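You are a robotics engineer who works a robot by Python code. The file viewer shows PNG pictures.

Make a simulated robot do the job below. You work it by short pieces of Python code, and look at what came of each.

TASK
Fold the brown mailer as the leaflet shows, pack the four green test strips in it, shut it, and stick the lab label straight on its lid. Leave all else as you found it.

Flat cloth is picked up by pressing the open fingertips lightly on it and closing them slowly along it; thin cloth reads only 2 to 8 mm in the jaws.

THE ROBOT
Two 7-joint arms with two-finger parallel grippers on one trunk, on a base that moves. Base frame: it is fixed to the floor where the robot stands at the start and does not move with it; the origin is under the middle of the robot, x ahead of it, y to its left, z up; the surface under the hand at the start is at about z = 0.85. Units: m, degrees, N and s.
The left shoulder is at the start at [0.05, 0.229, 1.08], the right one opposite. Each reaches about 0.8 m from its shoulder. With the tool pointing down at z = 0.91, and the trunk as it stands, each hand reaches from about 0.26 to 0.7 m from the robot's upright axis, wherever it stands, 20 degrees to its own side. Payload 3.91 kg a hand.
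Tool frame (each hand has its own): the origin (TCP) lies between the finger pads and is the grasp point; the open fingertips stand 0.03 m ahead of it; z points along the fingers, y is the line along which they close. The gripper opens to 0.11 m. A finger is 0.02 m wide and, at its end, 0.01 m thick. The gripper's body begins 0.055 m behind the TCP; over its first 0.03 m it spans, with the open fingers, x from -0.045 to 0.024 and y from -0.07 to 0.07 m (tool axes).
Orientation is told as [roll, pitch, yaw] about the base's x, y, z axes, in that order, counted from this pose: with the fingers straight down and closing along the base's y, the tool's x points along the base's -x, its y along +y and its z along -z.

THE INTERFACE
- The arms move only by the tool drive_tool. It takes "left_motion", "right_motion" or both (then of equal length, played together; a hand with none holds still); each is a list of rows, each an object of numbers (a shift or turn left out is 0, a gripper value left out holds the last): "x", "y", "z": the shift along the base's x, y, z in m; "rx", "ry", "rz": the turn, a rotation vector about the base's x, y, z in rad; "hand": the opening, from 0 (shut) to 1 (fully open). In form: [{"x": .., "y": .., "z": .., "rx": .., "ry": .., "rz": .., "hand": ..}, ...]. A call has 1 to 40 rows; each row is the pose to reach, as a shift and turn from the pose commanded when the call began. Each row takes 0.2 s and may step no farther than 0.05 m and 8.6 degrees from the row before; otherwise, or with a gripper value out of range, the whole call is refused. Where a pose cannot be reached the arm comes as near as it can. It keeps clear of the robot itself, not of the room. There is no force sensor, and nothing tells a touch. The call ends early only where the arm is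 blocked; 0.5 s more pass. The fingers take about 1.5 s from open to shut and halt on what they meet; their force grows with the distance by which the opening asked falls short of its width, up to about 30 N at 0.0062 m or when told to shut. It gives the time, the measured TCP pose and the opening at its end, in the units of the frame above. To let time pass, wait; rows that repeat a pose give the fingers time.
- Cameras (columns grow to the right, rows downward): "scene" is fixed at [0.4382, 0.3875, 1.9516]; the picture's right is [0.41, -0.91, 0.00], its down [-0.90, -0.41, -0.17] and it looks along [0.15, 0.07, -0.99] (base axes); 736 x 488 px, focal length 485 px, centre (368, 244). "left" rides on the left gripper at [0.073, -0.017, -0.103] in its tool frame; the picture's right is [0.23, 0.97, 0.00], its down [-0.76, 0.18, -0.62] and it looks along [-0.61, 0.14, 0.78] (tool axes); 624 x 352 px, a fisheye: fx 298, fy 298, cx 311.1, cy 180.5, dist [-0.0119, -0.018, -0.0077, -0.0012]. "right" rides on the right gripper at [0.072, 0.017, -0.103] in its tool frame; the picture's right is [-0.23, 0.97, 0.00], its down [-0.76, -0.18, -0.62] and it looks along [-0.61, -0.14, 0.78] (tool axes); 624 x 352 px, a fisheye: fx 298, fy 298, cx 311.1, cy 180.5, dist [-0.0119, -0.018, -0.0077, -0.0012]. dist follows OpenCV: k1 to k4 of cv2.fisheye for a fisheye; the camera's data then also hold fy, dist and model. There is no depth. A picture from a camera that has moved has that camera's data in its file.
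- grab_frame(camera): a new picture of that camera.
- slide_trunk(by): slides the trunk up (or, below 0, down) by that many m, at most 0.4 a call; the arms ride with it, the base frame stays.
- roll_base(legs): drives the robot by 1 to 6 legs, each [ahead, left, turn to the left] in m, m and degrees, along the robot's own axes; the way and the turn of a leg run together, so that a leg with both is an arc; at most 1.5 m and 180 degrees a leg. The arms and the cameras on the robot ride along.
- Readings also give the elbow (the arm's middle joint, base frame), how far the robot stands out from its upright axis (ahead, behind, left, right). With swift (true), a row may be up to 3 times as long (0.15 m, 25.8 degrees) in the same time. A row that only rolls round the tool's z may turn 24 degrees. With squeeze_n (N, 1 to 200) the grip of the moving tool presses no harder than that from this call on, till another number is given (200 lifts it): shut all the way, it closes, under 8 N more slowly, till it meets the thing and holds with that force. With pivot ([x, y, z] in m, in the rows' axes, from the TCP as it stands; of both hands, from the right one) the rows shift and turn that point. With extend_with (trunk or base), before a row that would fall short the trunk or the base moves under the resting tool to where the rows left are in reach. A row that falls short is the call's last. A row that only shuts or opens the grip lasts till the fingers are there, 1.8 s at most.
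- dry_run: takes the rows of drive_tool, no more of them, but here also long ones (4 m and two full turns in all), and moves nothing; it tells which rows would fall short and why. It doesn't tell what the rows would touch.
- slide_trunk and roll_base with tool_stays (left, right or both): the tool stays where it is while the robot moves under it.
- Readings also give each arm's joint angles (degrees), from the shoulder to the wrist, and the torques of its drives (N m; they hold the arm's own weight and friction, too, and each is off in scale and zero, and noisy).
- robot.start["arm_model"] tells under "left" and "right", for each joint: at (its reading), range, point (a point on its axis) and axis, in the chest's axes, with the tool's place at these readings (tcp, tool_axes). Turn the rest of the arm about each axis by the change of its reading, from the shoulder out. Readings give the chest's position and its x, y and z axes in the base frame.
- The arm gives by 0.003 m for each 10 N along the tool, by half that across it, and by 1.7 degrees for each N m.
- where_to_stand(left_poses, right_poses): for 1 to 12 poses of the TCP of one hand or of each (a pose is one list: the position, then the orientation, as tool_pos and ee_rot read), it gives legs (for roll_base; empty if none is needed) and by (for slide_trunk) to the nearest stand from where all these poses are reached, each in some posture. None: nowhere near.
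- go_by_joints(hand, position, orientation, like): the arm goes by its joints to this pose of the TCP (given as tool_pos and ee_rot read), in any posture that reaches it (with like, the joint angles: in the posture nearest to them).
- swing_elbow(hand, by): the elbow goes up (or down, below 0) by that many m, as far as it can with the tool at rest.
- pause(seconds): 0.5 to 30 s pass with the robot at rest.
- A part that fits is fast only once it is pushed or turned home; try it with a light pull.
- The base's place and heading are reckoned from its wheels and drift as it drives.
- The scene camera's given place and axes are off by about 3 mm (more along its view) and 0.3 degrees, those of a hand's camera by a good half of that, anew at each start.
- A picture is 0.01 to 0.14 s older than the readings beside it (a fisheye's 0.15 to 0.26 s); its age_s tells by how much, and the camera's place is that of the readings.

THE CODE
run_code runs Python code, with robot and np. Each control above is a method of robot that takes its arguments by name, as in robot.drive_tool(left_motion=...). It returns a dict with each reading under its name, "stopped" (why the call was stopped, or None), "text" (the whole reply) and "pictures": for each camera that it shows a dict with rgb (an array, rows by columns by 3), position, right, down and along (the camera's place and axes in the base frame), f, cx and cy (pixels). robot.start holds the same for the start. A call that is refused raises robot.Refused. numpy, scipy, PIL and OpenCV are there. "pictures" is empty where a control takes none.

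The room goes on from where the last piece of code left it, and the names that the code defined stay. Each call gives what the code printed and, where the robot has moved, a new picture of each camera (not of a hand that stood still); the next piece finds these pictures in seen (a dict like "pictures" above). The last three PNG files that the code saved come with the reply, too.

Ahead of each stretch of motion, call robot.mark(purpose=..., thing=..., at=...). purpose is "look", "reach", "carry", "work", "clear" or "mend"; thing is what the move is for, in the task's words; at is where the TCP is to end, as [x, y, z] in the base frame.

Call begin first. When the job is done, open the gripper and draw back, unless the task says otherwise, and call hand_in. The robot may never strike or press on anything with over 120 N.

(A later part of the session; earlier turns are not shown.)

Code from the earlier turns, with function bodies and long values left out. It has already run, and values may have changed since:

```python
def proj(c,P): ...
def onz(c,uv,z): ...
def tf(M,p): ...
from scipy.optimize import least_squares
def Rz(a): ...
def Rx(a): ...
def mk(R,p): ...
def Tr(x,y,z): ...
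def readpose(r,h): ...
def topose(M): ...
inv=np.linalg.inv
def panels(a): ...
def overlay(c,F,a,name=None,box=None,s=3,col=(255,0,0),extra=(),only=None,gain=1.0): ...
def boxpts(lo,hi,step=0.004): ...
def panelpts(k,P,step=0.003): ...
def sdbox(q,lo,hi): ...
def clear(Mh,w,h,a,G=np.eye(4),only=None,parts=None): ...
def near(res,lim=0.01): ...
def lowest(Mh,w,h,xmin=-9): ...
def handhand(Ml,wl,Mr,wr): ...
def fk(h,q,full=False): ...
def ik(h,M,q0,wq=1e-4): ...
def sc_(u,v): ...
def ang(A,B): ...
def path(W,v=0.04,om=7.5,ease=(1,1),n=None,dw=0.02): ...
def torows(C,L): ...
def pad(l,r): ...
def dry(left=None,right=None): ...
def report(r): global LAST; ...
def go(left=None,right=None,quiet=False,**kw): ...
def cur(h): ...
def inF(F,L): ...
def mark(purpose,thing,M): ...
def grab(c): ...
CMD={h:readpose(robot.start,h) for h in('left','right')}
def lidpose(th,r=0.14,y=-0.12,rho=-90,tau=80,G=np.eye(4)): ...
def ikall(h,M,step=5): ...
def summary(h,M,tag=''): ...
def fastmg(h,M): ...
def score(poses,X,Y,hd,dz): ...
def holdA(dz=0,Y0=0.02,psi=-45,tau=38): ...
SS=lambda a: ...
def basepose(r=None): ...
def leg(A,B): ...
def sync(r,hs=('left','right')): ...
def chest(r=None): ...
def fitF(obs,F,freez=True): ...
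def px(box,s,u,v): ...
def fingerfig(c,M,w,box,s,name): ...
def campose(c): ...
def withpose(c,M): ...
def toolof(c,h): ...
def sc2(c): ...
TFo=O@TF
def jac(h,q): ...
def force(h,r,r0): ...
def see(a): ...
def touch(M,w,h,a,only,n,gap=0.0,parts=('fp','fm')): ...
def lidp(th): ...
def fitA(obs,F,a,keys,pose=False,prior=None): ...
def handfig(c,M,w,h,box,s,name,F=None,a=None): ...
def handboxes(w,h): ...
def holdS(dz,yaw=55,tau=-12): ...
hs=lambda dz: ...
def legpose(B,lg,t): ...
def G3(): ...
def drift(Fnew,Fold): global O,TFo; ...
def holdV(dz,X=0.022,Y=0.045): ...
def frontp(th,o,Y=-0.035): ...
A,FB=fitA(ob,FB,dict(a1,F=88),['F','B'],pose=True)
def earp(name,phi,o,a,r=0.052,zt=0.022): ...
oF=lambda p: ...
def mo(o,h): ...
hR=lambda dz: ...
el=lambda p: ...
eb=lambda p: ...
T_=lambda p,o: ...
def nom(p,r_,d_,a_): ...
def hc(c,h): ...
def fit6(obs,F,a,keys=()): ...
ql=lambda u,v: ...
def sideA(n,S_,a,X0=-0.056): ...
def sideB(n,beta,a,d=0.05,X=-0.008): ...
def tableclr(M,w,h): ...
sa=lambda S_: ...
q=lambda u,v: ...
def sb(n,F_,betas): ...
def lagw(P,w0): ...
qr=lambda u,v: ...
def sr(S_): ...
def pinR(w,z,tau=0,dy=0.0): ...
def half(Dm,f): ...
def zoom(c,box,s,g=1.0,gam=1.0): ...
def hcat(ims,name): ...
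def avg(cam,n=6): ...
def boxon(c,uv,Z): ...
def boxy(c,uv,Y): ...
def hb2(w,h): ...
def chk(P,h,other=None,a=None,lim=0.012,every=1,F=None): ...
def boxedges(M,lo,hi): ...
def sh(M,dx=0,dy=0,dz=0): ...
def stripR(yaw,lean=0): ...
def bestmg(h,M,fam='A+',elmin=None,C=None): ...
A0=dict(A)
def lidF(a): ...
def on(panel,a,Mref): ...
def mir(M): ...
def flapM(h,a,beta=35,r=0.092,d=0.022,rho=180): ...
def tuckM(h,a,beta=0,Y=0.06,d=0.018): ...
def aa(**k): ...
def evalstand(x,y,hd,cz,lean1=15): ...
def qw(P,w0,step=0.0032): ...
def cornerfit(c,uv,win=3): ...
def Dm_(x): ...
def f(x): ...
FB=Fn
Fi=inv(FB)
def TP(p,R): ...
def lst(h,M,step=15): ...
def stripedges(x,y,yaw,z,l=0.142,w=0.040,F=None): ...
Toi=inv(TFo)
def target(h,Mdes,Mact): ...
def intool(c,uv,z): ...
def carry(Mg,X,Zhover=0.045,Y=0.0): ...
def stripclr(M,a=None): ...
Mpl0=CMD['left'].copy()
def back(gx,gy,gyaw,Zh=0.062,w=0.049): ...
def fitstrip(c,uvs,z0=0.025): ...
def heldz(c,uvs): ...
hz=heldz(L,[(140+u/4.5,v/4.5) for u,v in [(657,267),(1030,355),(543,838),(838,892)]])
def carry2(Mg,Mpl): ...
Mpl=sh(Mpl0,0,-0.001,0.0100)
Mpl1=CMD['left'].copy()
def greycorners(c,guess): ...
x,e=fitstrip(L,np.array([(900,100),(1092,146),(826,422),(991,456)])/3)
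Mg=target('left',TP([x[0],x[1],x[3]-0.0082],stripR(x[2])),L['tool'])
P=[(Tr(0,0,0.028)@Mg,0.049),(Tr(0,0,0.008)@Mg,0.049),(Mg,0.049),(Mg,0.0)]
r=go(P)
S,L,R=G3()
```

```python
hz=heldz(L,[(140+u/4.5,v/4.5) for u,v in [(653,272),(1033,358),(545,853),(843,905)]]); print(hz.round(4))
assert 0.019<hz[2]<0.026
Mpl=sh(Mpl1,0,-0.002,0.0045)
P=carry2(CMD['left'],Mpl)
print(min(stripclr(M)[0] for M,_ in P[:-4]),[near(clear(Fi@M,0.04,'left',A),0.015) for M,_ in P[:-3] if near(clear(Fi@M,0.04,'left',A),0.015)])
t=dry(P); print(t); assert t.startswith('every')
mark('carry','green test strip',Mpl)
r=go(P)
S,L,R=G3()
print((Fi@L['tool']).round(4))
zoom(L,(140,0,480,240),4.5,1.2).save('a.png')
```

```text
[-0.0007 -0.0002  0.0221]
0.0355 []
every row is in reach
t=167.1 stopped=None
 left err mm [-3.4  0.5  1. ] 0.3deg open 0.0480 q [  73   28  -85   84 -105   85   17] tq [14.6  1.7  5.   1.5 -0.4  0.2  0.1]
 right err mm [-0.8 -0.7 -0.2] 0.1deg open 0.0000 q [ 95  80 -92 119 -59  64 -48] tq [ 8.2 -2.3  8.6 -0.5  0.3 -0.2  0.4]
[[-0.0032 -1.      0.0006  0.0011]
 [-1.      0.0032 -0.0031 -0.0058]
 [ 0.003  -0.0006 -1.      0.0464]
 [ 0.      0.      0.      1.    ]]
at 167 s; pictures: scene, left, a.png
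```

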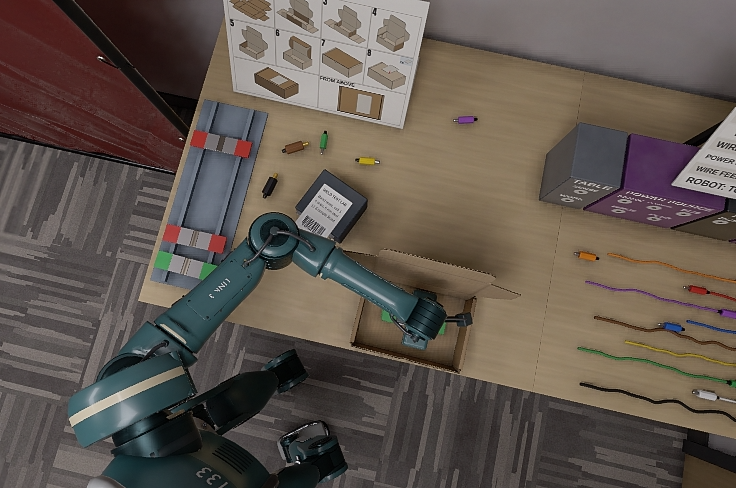

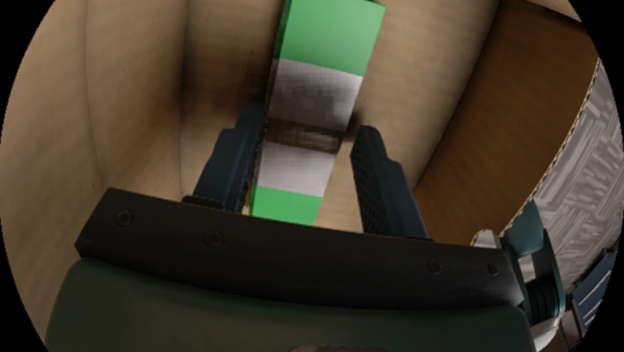

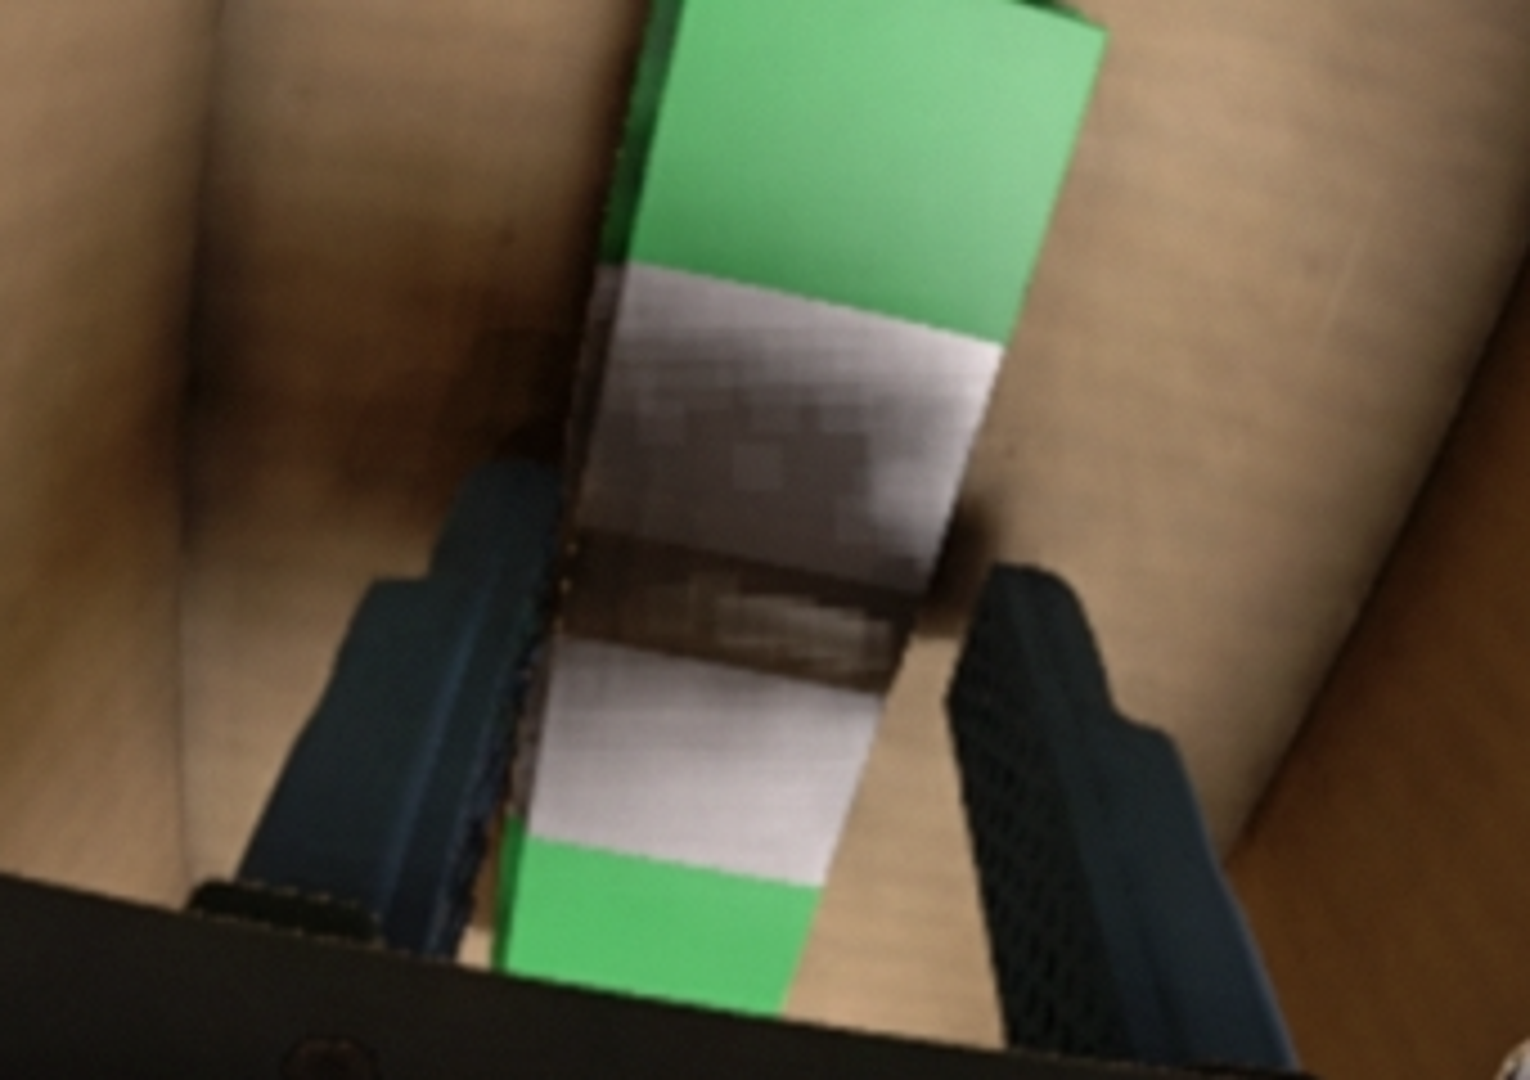

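```python
Mpl2=CMD['left'].copy()
A0.update(B=87,F=87,H=0.4)
def famrange(h,M,Ci):
    o=[x for x in ikall(h,Ci@M,10) if x[1][1]<=147 and x[1][5]>0 and x[1][4]<60 and 20<=x[0]<=150 and x[1][0]>-20]
    if not o: return None
    b=max(o,key=lambda x:x[3]); return int(b[3]),b[0],np.round(b[1]).astype(int).tolist(),(min(x[0] for x in o),max(x[0] for x in o))
for beta,r_,d_ in ((40,0.080,0.046),(45,0.082,0.042),(50,0.085,0.038)):
    a=aa(DL=146); M=flapM('left',a,beta,r_,d_)
    print(beta,near(clear(M,0.004,'left',a),0.03))
    for dist,cz in ((0.48,1.18),(0.54,1.18),(0.54,1.28),(0.54,1.10)):
        Ci=inv(Tr(-dist,0,cz-0.85))
        print('  ',dist,cz,[famrange('left',flapM('left',aa(DL=d),beta,r_,d_),Ci) for d in (0,146)])
```

```text
40 {'body/tuck': -1.8, 'rm/dL': 1.0, 'fm/dL': 1.0, 'fp/dL': 1.0, 'rp/dL': 1.0, 'body/lid': 2.5, 'fp/lid': 10.6, 'rp/lid': 14.7, 'wrist/tuck': 19.2, 'fm/lid': 22.1, 'km/dL': 26.7, 'kp/dL': 26.7, 'kp/lid': 28.2, 'kp/tuck': 29.0, 'cam/tuck': 29.8}
   0.48 1.18 [(42, 90, [91, 41, -93, 69, -51, 73, -68], (20, 130)), (20, 140, [113, -3, -123, 78, -88, 90, 128], (100, 150))]
   0.54 1.18 [(35, 100, [94, 26, -103, 41, -39, 79, -81], (20, 140)), (18, 130, [104, -5, -117, 59, -97, 93, 115], (80, 150))]
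   0.54 1.28 [(32, 70, [74, 22, -69, 34, -70, 82, -84], (20, 140)), (18, 110, [86, -4, -105, 54, -118, 94, 117], (70, 150))]
   0.54 1.1 [(30, 110, [105, 23, -115, 38, -27, 84, -80], (20, 140)), (16, 130, [111, -5, -113, 56, -94, 99, 109], (100, 150))]
45 {'body/tuck': -1.6, 'rm/dL': 1.0, 'fm/dL': 1.0, 'fp/dL': 1.0, 'rp/dL': 1.0, 'body/lid': 2.4, 'fp/lid': 8.7, 'rp/lid': 13.6, 'fm/lid': 20.2, 'wrist/tuck': 23.6, 'km/dL': 26.3, 'kp/dL': 26.3, 'kp/lid': 28.9, 'rm/lid': 28.9}
   0.48 1.18 [(43, 90, [90, 42, -93, 68, -46, 71, -71], (20, 130)), (19, 140, [112, -4, -123, 78, -92, 93, 130], (110, 150))]
   0.54 1.18 [(36, 100, [93, 27, -103, 40, -34, 79, -83], (20, 140)), (17, 130, [103, -6, -117, 59, -101, 95, 117], (90, 150))]
   0.54 1.28 [(29, 60, [70, 21, -59, 32, -75, 84, -86], (20, 140)), (17, 110, [85, -5, -106, 54, -123, 96, 117], (70, 150))]
   0.54 1.1 [(31, 110, [104, 25, -115, 38, -22, 83, -82], (20, 140)), (15, 140, [115, -7, -121, 57, -90, 96, 111], (100, 150))]
50 {'body/tuck': -0.2, 'rm/dL': 1.0, 'fm/dL': 1.0, 'fp/dL': 1.0, 'rp/dL': 1.0, 'body/lid': 2.6, 'fp/lid': 6.8, 'rp/lid': 12.5, 'fm/lid': 18.3, 'km/dL': 26.1, 'kp/dL': 26.1, 'wrist/tuck': 27.6, 'rm/lid': 27.8, 'kp/lid': 29.5}
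   0.48 1.18 [(45, 90, [88, 43, -93, 68, -41, 70, -74], (20, 130)), (17, 140, [111, -5, -123, 78, -96, 96, 131], (110, 150))]
   0.54 1.18 [(36, 100, [92, 27, -103, 40, -29, 78, -86], (20, 140)), (16, 130, [102, -7, -117, 59, -106, 97, 118], (90, 150))]
   0.54 1.28 [(26, 50, [68, 19, -48, 29, -79, 87, -88], (20, 140)), (16, 110, [83, -6, -106, 53, -128, 99, 118], (80, 150))]
   0.54 1.1 [(31, 110, [103, 26, -116, 39, -17, 82, -84], (20, 130)), (14, 140, [114, -8, -121, 58, -95, 97, 112], (110, 150))]
at 167 s; pictures: none, as the robot has not moved
```

```python
p=tf(Toi@CMD['left'],[0,0,0.03]); R0_=(Toi@CMD['left'])[:3,:3]; w=0.049
W=[(CMD['left'],w),(TP([p[0]-0.002,p[1]+0.002,0.06],R0_),w),(TP([p[0]-0.012,p[1]+0.035,0.105],R0_),w),(TP([0.062,0.365,0.13],stripR(0)),w)]
P=path(W,v=0.045)
print([near(clear(Fi@M,w,'left',A),0.015) for M,_ in P if near(clear(Fi@M,w,'left',A),0.015)], dry(P))
mark('clear','green test strip',P[-1][0])
r=go(P,quiet=True)
Sb,Lb,Rb=G3()
Tg=TFo@Tr(-0.425,0.20,0); Tg[2,3]=0
lg=leg(basepose(),Tg); print(lg)
for t in (0.25,0.5,0.75,1.0):
    Bq=inv(TFo)@legpose(basepose(),lg,t); print(Bq[:2,3].round(3),round(np.degrees(np.arctan2(Bq[1,0],Bq[0,0])),1), tf(Bq,[0.39,-0.22,1.05]).round(3))
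mark('reach','green test strip',CMD['left'])
r=robot.roll_base(legs=[[float(x) for x in lg]],tool_stays='left')
sync(r); report(r); print((inv(TFo)@basepose()).round(3))
S,L,R=G3()
overlay(Lb,FB,A,'a.png',None,2.5,only=['outL','topL','inL','front','dL'])
overlay(L,FB,A,'b.png',None,2.5,only=['outL','topL','inL','front','dL'])
overlay(R,FB,A,'c.png',None,2.5)
```

```text
[] every row is in reach
[0.03381222804395663, -0.33832870451064, 51.00963518548238]
[-0.367  0.443] -38.3 [-0.197  0.029  0.199]
[-0.404  0.367] -25.5 [-0.147  0.001  0.199]
[-0.424  0.285] -12.8 [-0.092 -0.016  0.199]
[-0.425  0.2  ] 0.0 [-0.035 -0.02   0.199]
t=176.6 stopped=None
 left err mm [0. 0. 0.] 0.0deg open 0.0484 q [ 84  38 -81  95 -94  96 -33] tq [14.8  0.3  6.3  1.2 -0.   0.1  0.1]
 right err mm [0. 0. 0.] 0.0deg open 0.0000 q [ 96  80 -91 119 -59  64 -47] tq [ 8.3 -2.8  8.8 -0.7  0.3 -0.2  0.4]
[[ 1.    -0.024  0.    -0.427]
 [ 0.024  1.     0.     0.201]
 [ 0.     0.     1.    -0.851]
 [ 0.     0.     0.     1.   ]]
at 177 s; pictures: scene, right, left, a.png, b.png, c.png
```

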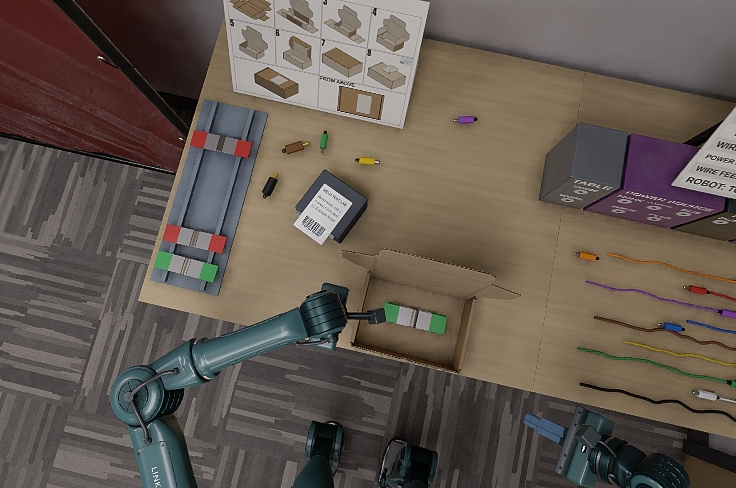

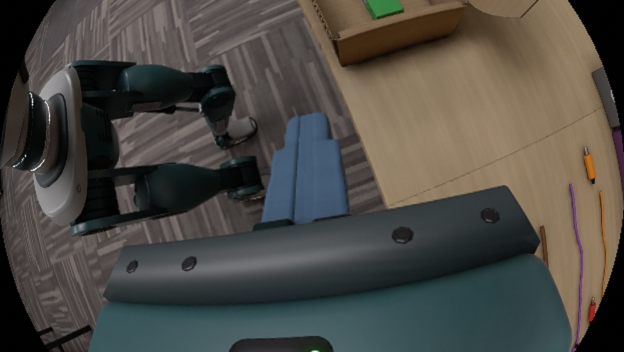

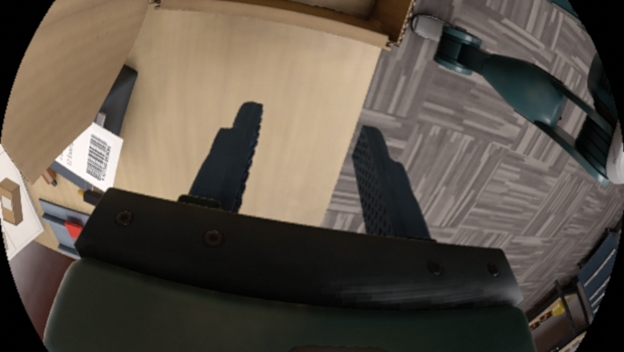

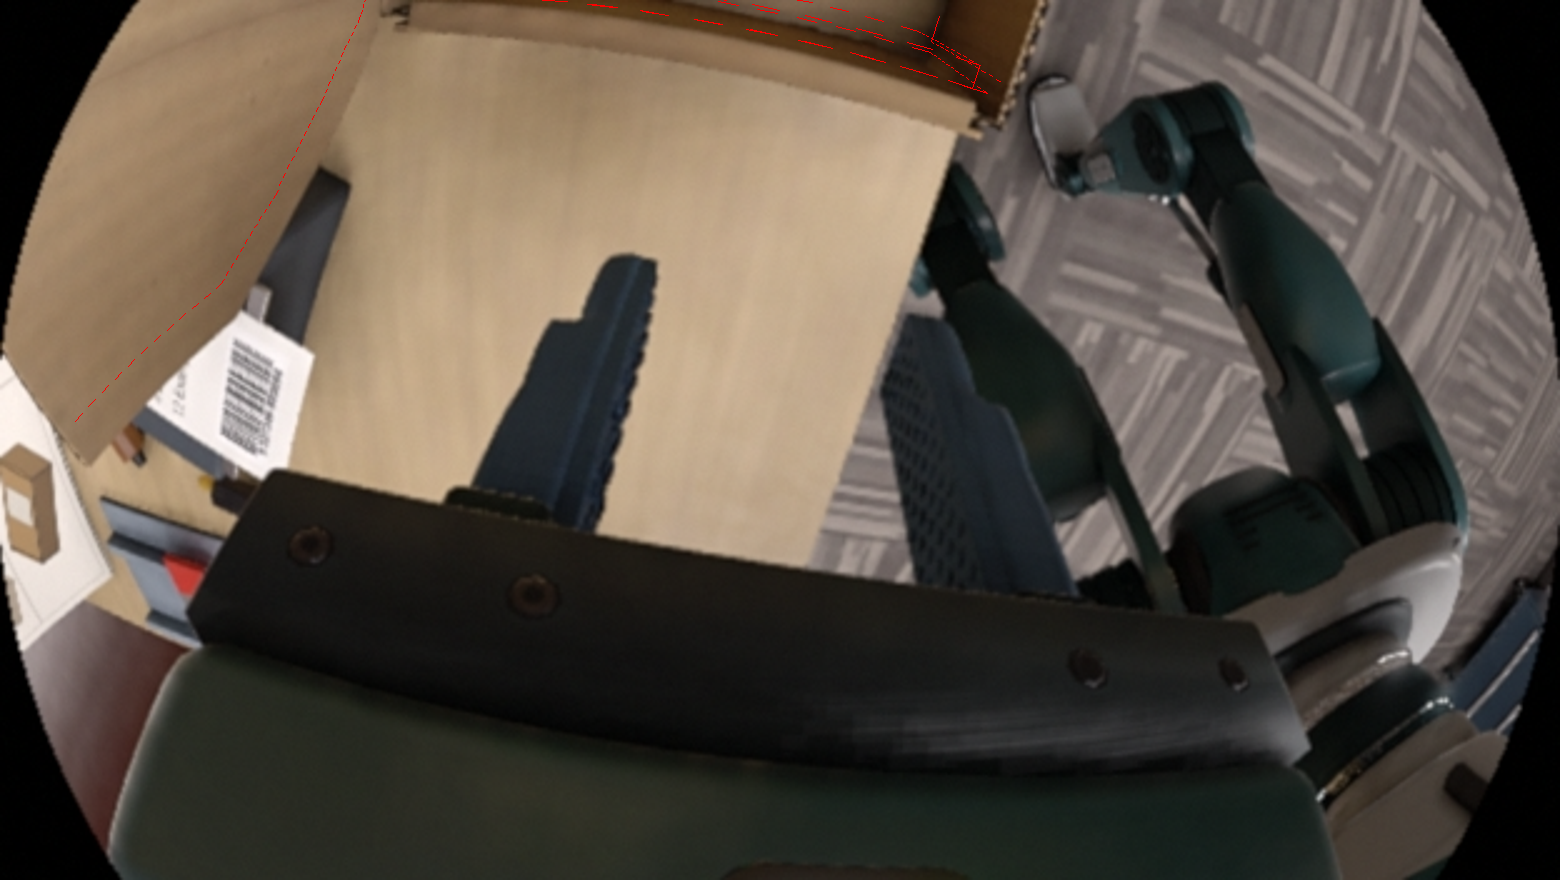

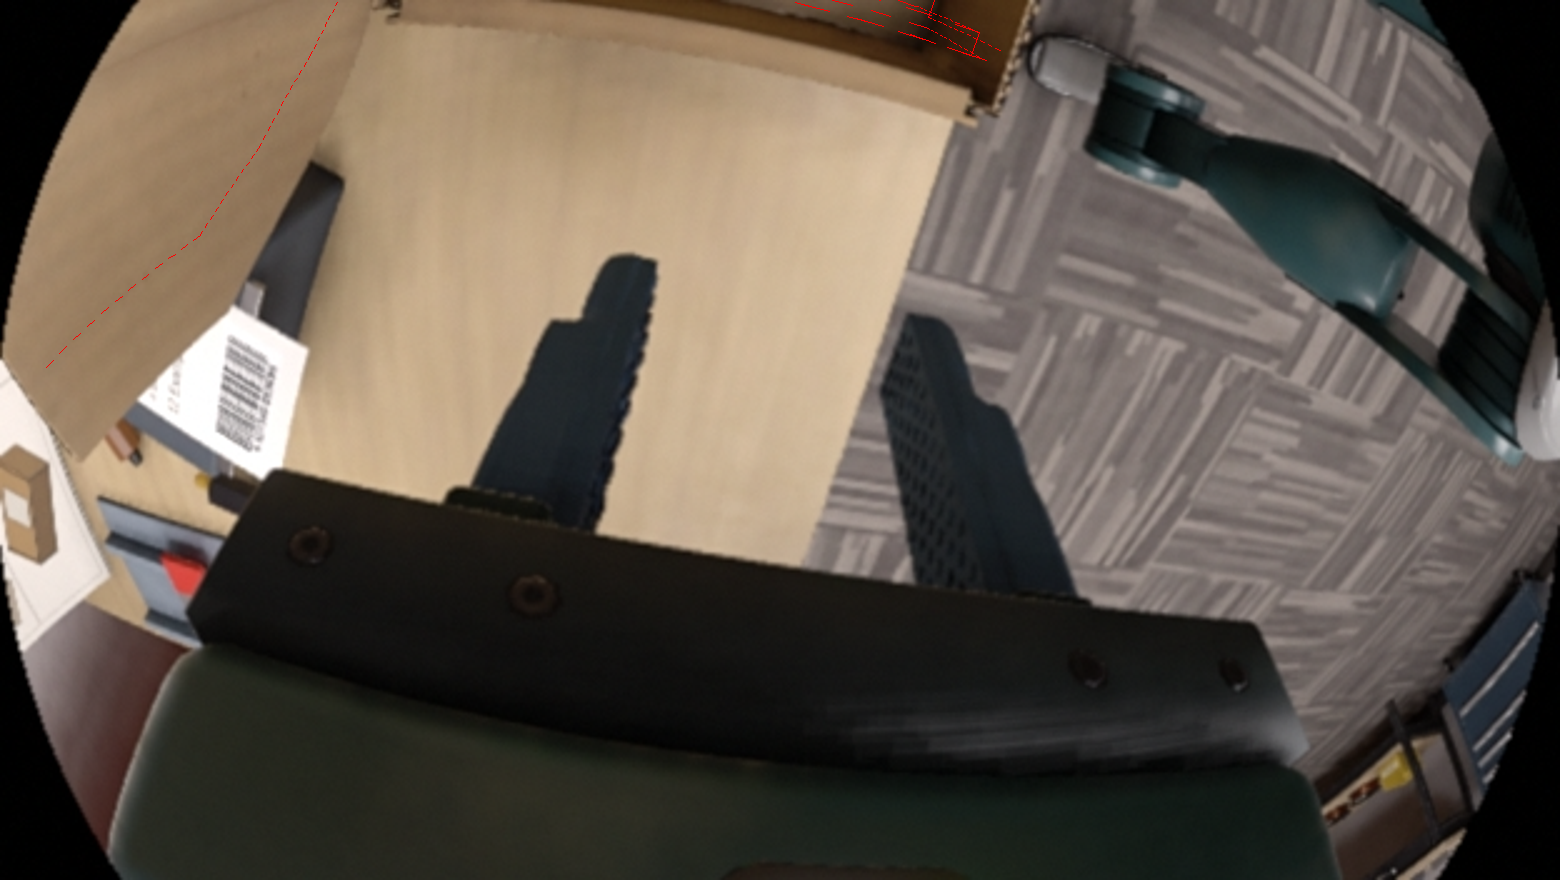

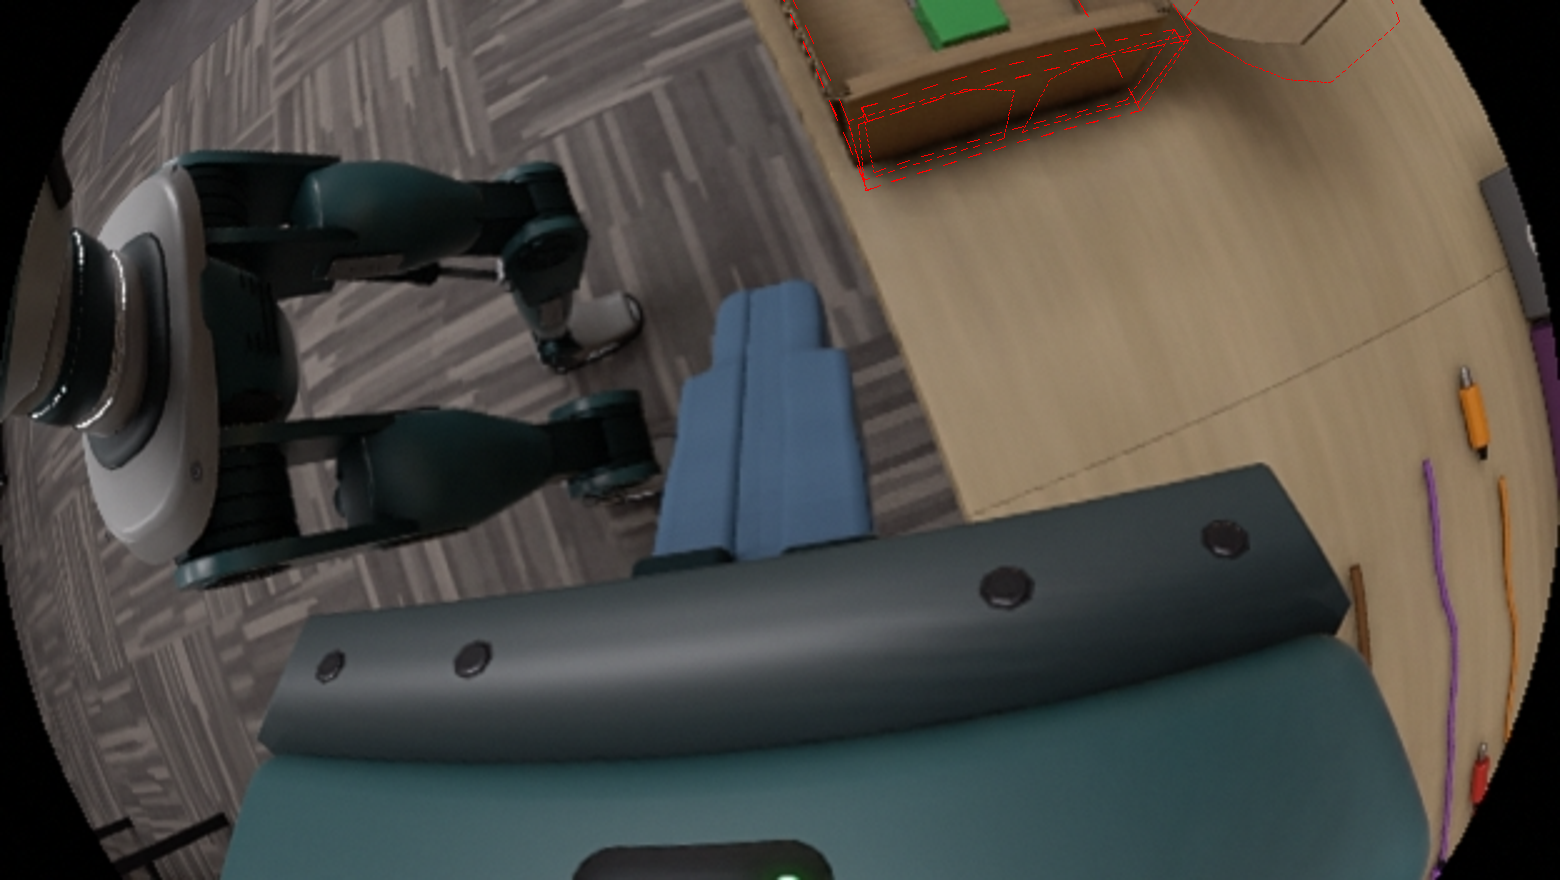

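```python
def fitbox(obs,F,z=False):
    "obs: (cam, box point, uv)"
    def Fx(x): return F@Tr(x[0],x[1],x[3] if z else 0)@mk(Rz(x[2]),[0,0,0])
    f=lambda x:np.r_[np.concatenate([np.ravel(proj(c,tf(Fx(x),np.array(p,float))))-np.array(uv,float) for c,p,uv in obs]),x[3]*50]
    s=least_squares(f,np.zeros(4),x_scale=[0.001,0.001,0.3,0.001]); return Fx(s.x),s.x,s.fun
oL=[(L,(-0.0775,0.1205,0.0755),np.array((978,126))/2.5),(L,(0.0775,0.1205,0.0755),np.array((395,24))/2.5)]
oR=[(R,(-0.0775,-0.1195,0.0755),np.array((840,101))/2.5),(R,(0.0775,-0.1195,0.0755),np.array((1172,17))/2.5),(R,(-0.0775,-0.119,0.0),np.array((857,168))/2.5),(R,(0.0775,-0.119,0.0),np.array((1128,88))/2.5)]
for o in (oL,oR,oL+oR):
    Fn,x,res=fitbox(o,FB,z=True); print(x.round(4),res.round(1))
Fn,x,res=fitbox(oL+oR,FB); print(x.round(4),res.round(1))
# table edge direction from both cameras
for c,uvs in ((L,[(953,125),(803,562)]),(R,[(748,5),(965,510)])):
    print([tf(inv(Fn),onz(c,np.array(u)/2.5,FB[2,3])).round(4).tolist() for u in uvs])
# box in the scene picture relative to the table
sc=[((-0.0775,0.1205,0.0755),(270+364/4.5,220+562/4.5)),((0.0775,0.1205,0.0755),(270+436/4.5,220+232/4.5)),((-0.0775,-0.1195,0.0755),(270+862/4.5,220+682/4.5)),((0.0775,-0.1195,0.0755),(270+928/4.5,220+352/4.5))]
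Fs,x,res=fitbox([(S,p,uv) for p,uv in sc],FB); print('scene',x.round(4),res.round(1)); FBs=Fs
hcat([zoom(S,(330,240,530,390),7)],'c.png')
```

```text
[-0.002   0.0167  1.2105 -0.0015] [ 0.   0.  -0.  -0.  -0.1]
[-0.0022  0.0143  0.306   0.0009] [ 1.3 -0.4 -0.1 -0.2 -1.6  0.5 -0.   0.3  0. ]
[-0.0026  0.0161  0.894  -0.0014] [-0.  -0.1 -0.  -1.3  1.9 -0.5 -1.3 -1.2 -1.1  0.2 -0.9 -0.7 -0.1]
[-0.0028  0.0157  0.8406  0.    ] [ 0.8 -0.  -0.8 -1.7  1.6 -0.8 -0.9 -1.4 -1.3  0.1 -0.6 -0.8  0. ]
[[-0.0928, 0.135, 0.0], [-0.0976, 0.3614, 0.0]]
[[-0.0928, -0.0024, 0.0], [-0.0863, -0.2906, 0.0]]
scene [-0.0039  0.0004 -0.56    0.    ] [-1.7 -0.5 -0.5  0.4  1.1  0.2  1.  -0.2  0. ]
at 177 s; pictures: c.png
```

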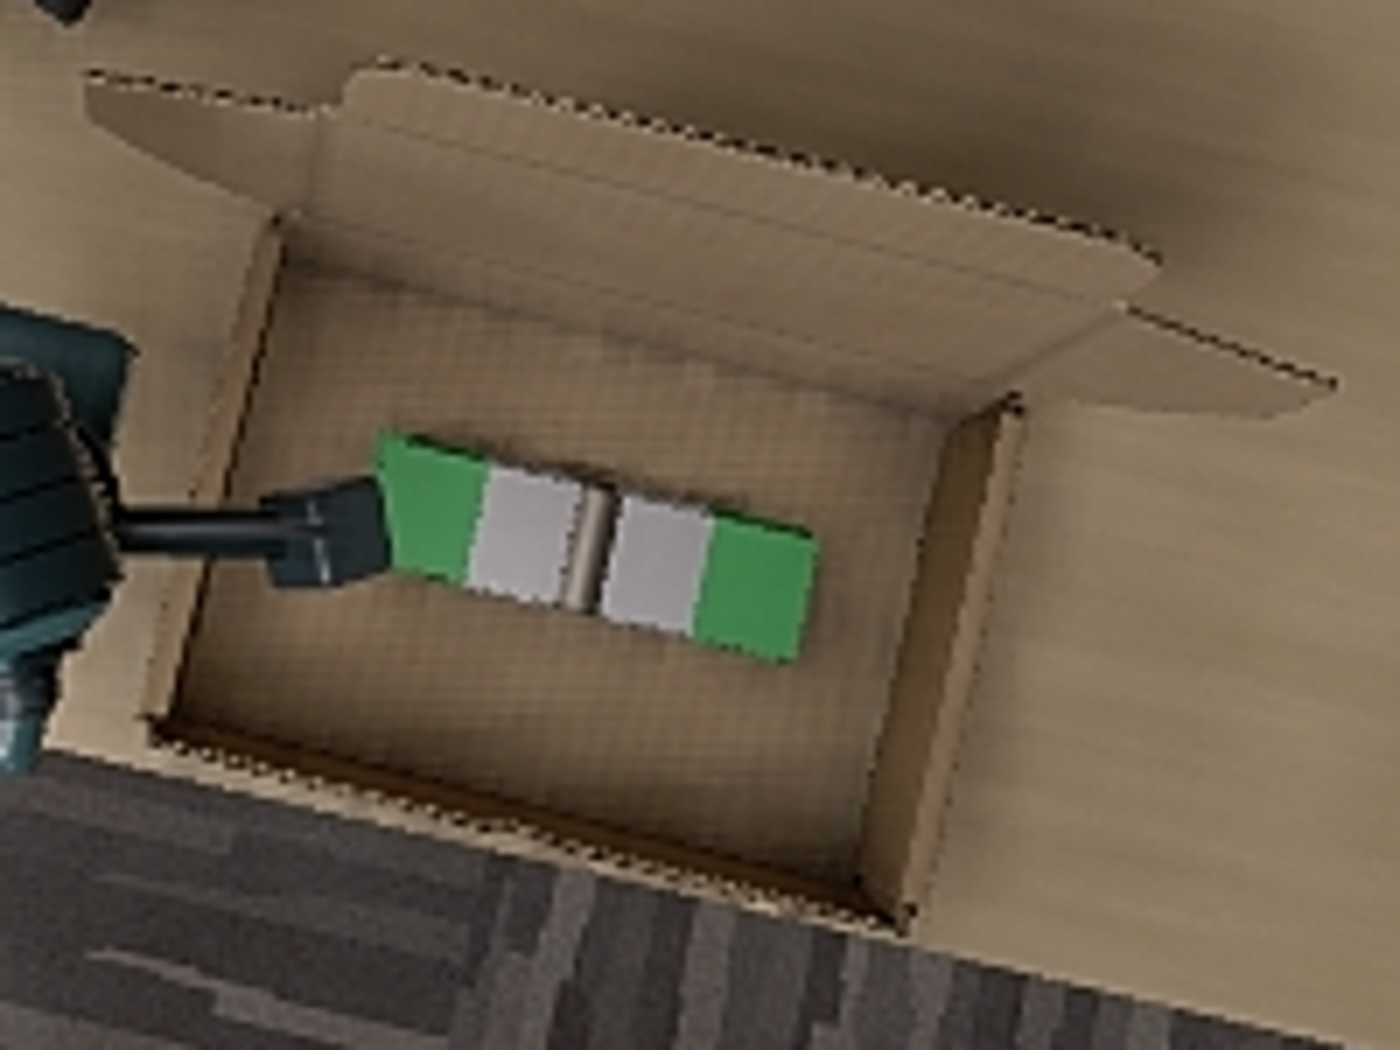

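```python
drift(Fn,FBs); FB=Fn; Fi=inv(FB); Toi=inv(TFo)
print((Toi@FB).round(4),(Toi@basepose()).round(3))
S,Llab,R=G3(); Llab_a=avg('left',4); Slab=S; Slab_a=avg('scene',6)
hcat([zoom(Llab_a,(30,50,150,220),6),zoom(Slab_a,(285,160,375,250),11)],'b.png')
w=0.049
W=[(CMD['left'],w),(TP([0.075,0.55,0.118],stripR(-1)),w),(TP([0.092,0.685,0.09],stripR(-1.5)),w),(TP([0.098,0.719,0.062],stripR(-1.5)),w)]
P=path(W,v=0.046)
t=dry(P); print(t); assert t.startswith('every')
mark('reach','green test strip',TP([0.098,0.719,0.02],stripR(-1.5)))
r=go(P)
S,L,R=G3()
overlay(L,FB,None,'a.png',None,3,extra=stripedges(0.098,0.719,-1.5,0.026,0.072,0.0368))
print((Toi@L['tool']).round(4))
```

```text
[[ 1.      0.0098  0.      0.0911]
 [-0.0098  1.      0.      0.2004]
 [ 0.      0.      1.      0.    ]
 [ 0.      0.      0.      1.    ]] [[ 1.     0.     0.    -0.428]
 [-0.     1.     0.     0.198]
 [ 0.     0.     1.    -0.851]
 [ 0.     0.     0.     1.   ]]
every row is in reach
t=179.1 stopped=None
 left err mm [-0.3  0.  -0.3] 0.3deg open 0.0484 q [ 77  58 -78  54 -96  86 -96] tq [13.8  2.9  4.9  1.6 -0.1  0.   0.1]
 right err mm [-0.1  0.   0.2] 0.1deg open 0.0000 q [ 96  80 -91 119 -59  64 -47] tq [ 8.5 -3.3  8.8 -0.8  0.4 -0.2  0.4]
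[[-0.0289 -0.9996  0.0028  0.0985]
 [-0.9995  0.029  -0.0058  0.7184]
 [ 0.0058 -0.0029 -1.      0.0939]
 [ 0.      0.      0.      1.    ]]
at 179 s; pictures: scene, left, b.png, a.png
```

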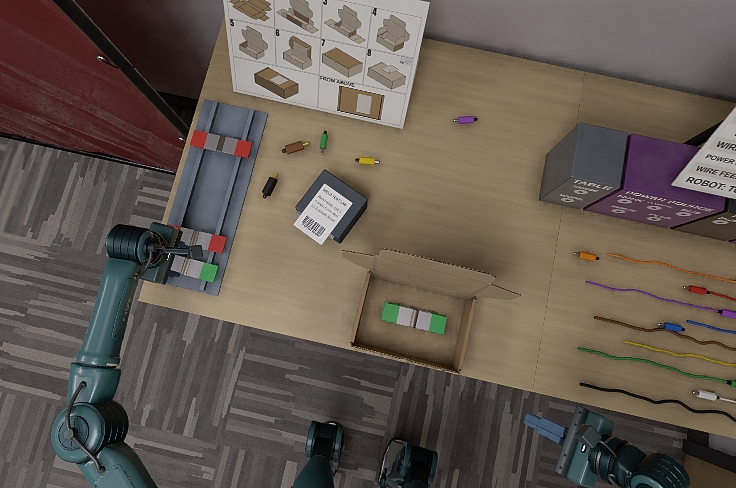

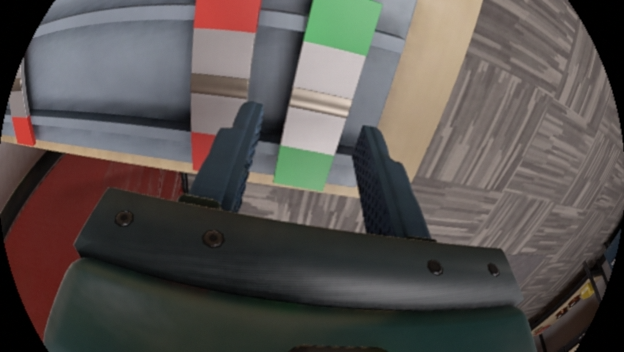

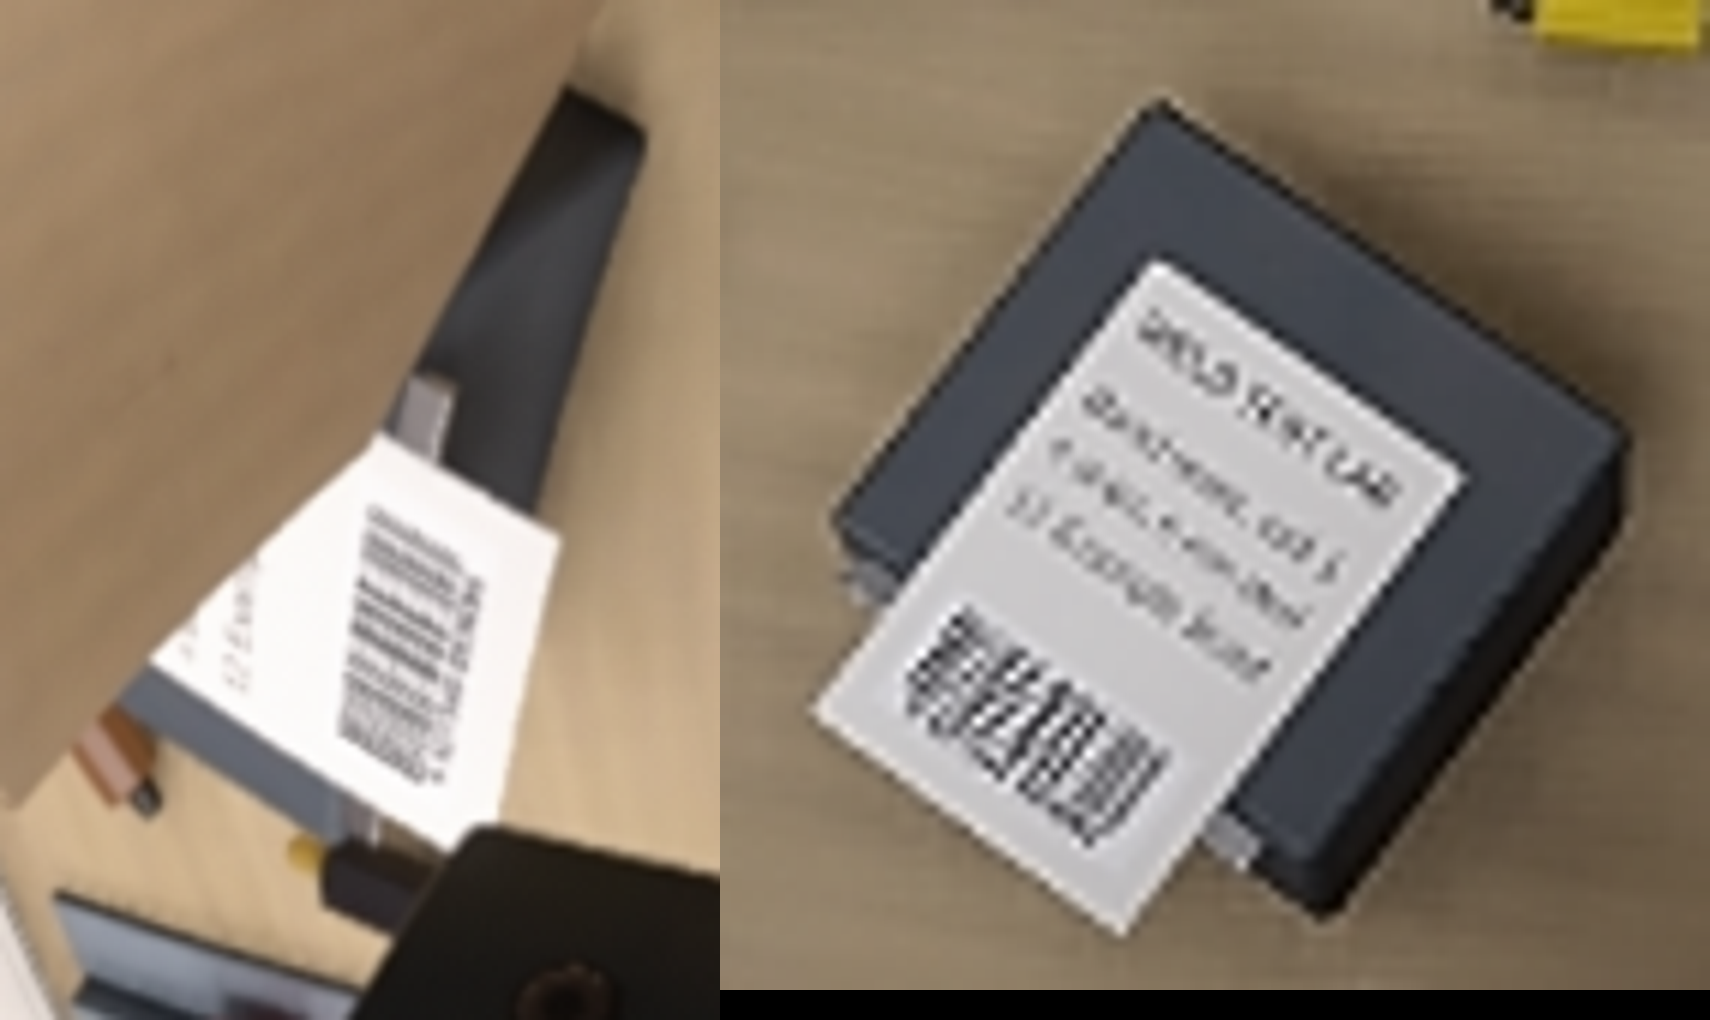

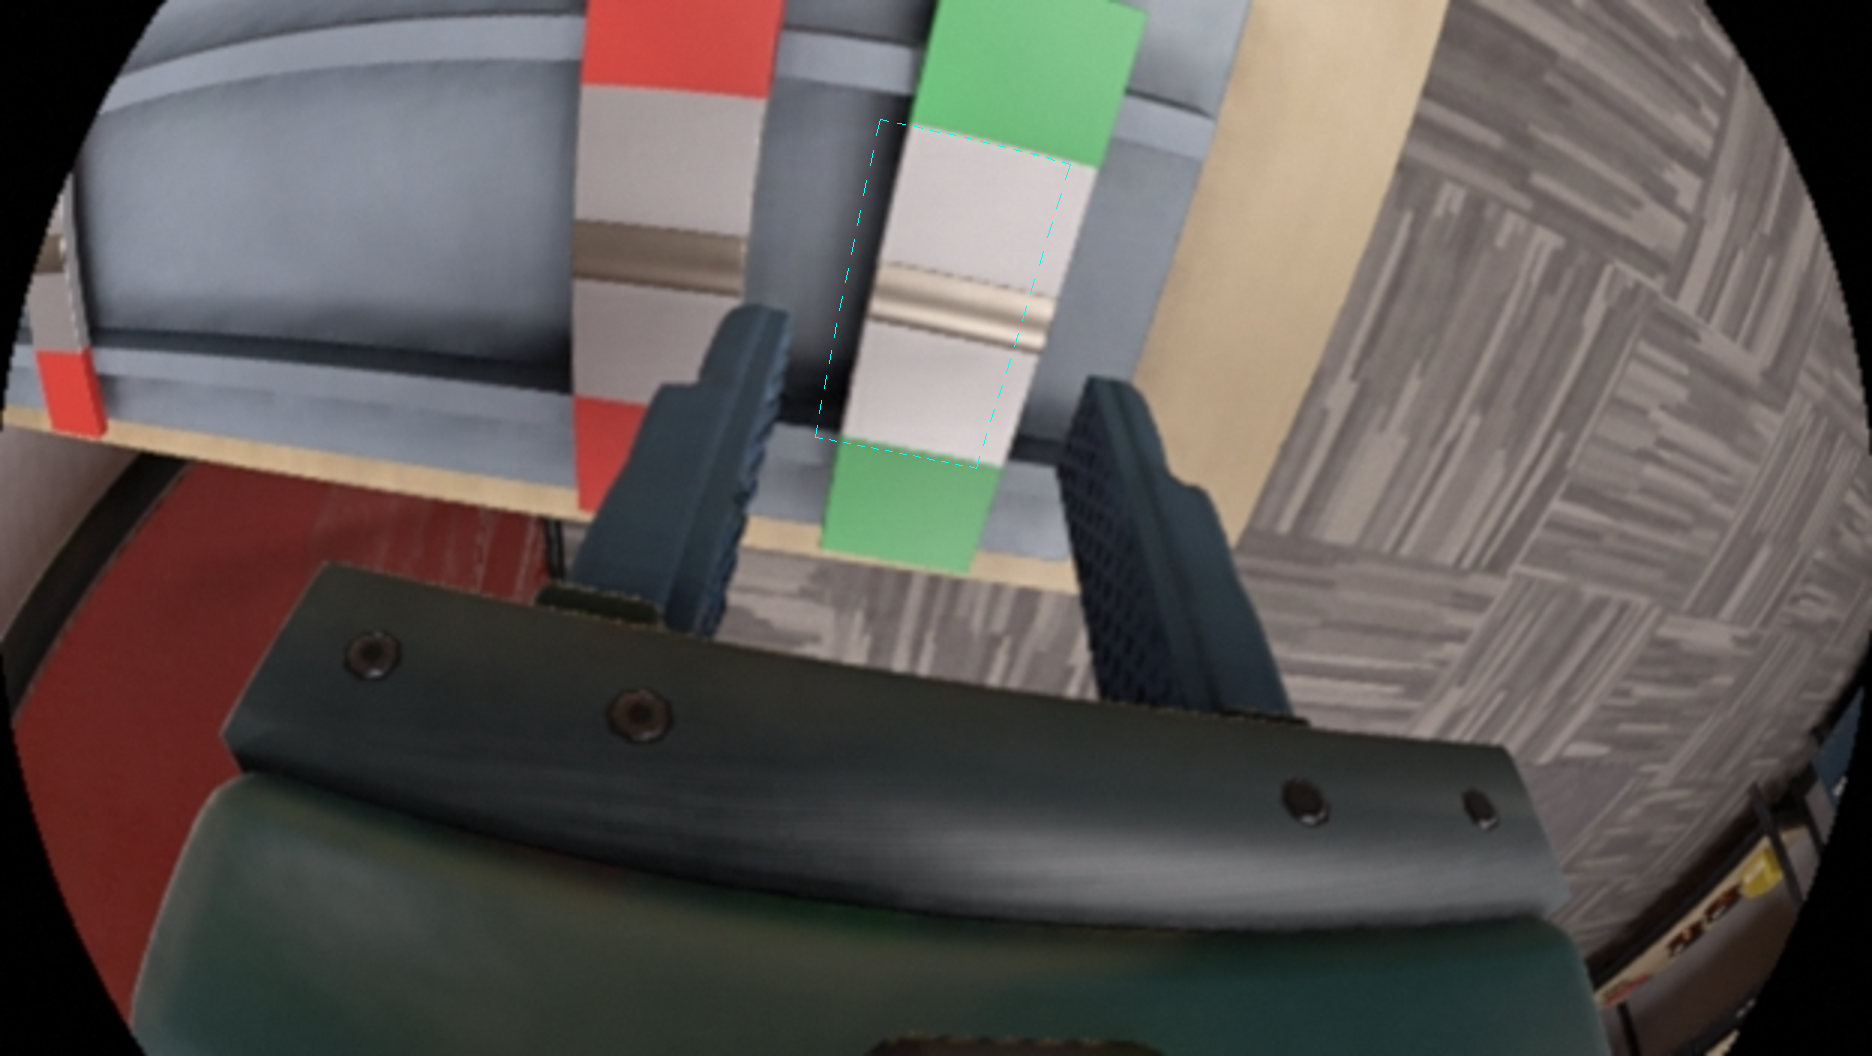

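```python
x,e=fitstrip(L,np.array([(911,126),(1100,170),(839,436),(1003,467)])/3); print(x.round(4),e)
Mg=target('left',TP([x[0],x[1],x[3]-0.0080],stripR(x[2])),L['tool'])
P=[(Tr(0,0,0.028)@Mg,0.049),(Tr(0,0,0.008)@Mg,0.049),(Mg,0.049),(Mg,0.0)]
mark('reach','green test strip',Mg)
r=go(P); rG=r
S,L,R=G3()
zoom(L,(140,0,480,240),4.5).save('a.png')
```

```text
[ 0.0921  0.7191 -1.5794  0.024 ] 0.9739583103744849
t=180.8 stopped=None
 left err mm [-0.3  0.   0.7] 0.3deg open 0.0378 q [ 71  57 -79  53 -95  80 -96] tq [13.4  3.8  5.1  1.7  0.  -0.1  0.1]
 right err mm [-0.1  0.   0.2] 0.0deg open 0.0000 q [ 96  80 -91 119 -59  64 -47] tq [ 8.6 -2.6  8.8 -0.3  0.3 -0.2  0.4]
at 181 s; pictures: scene, left, a.png
```

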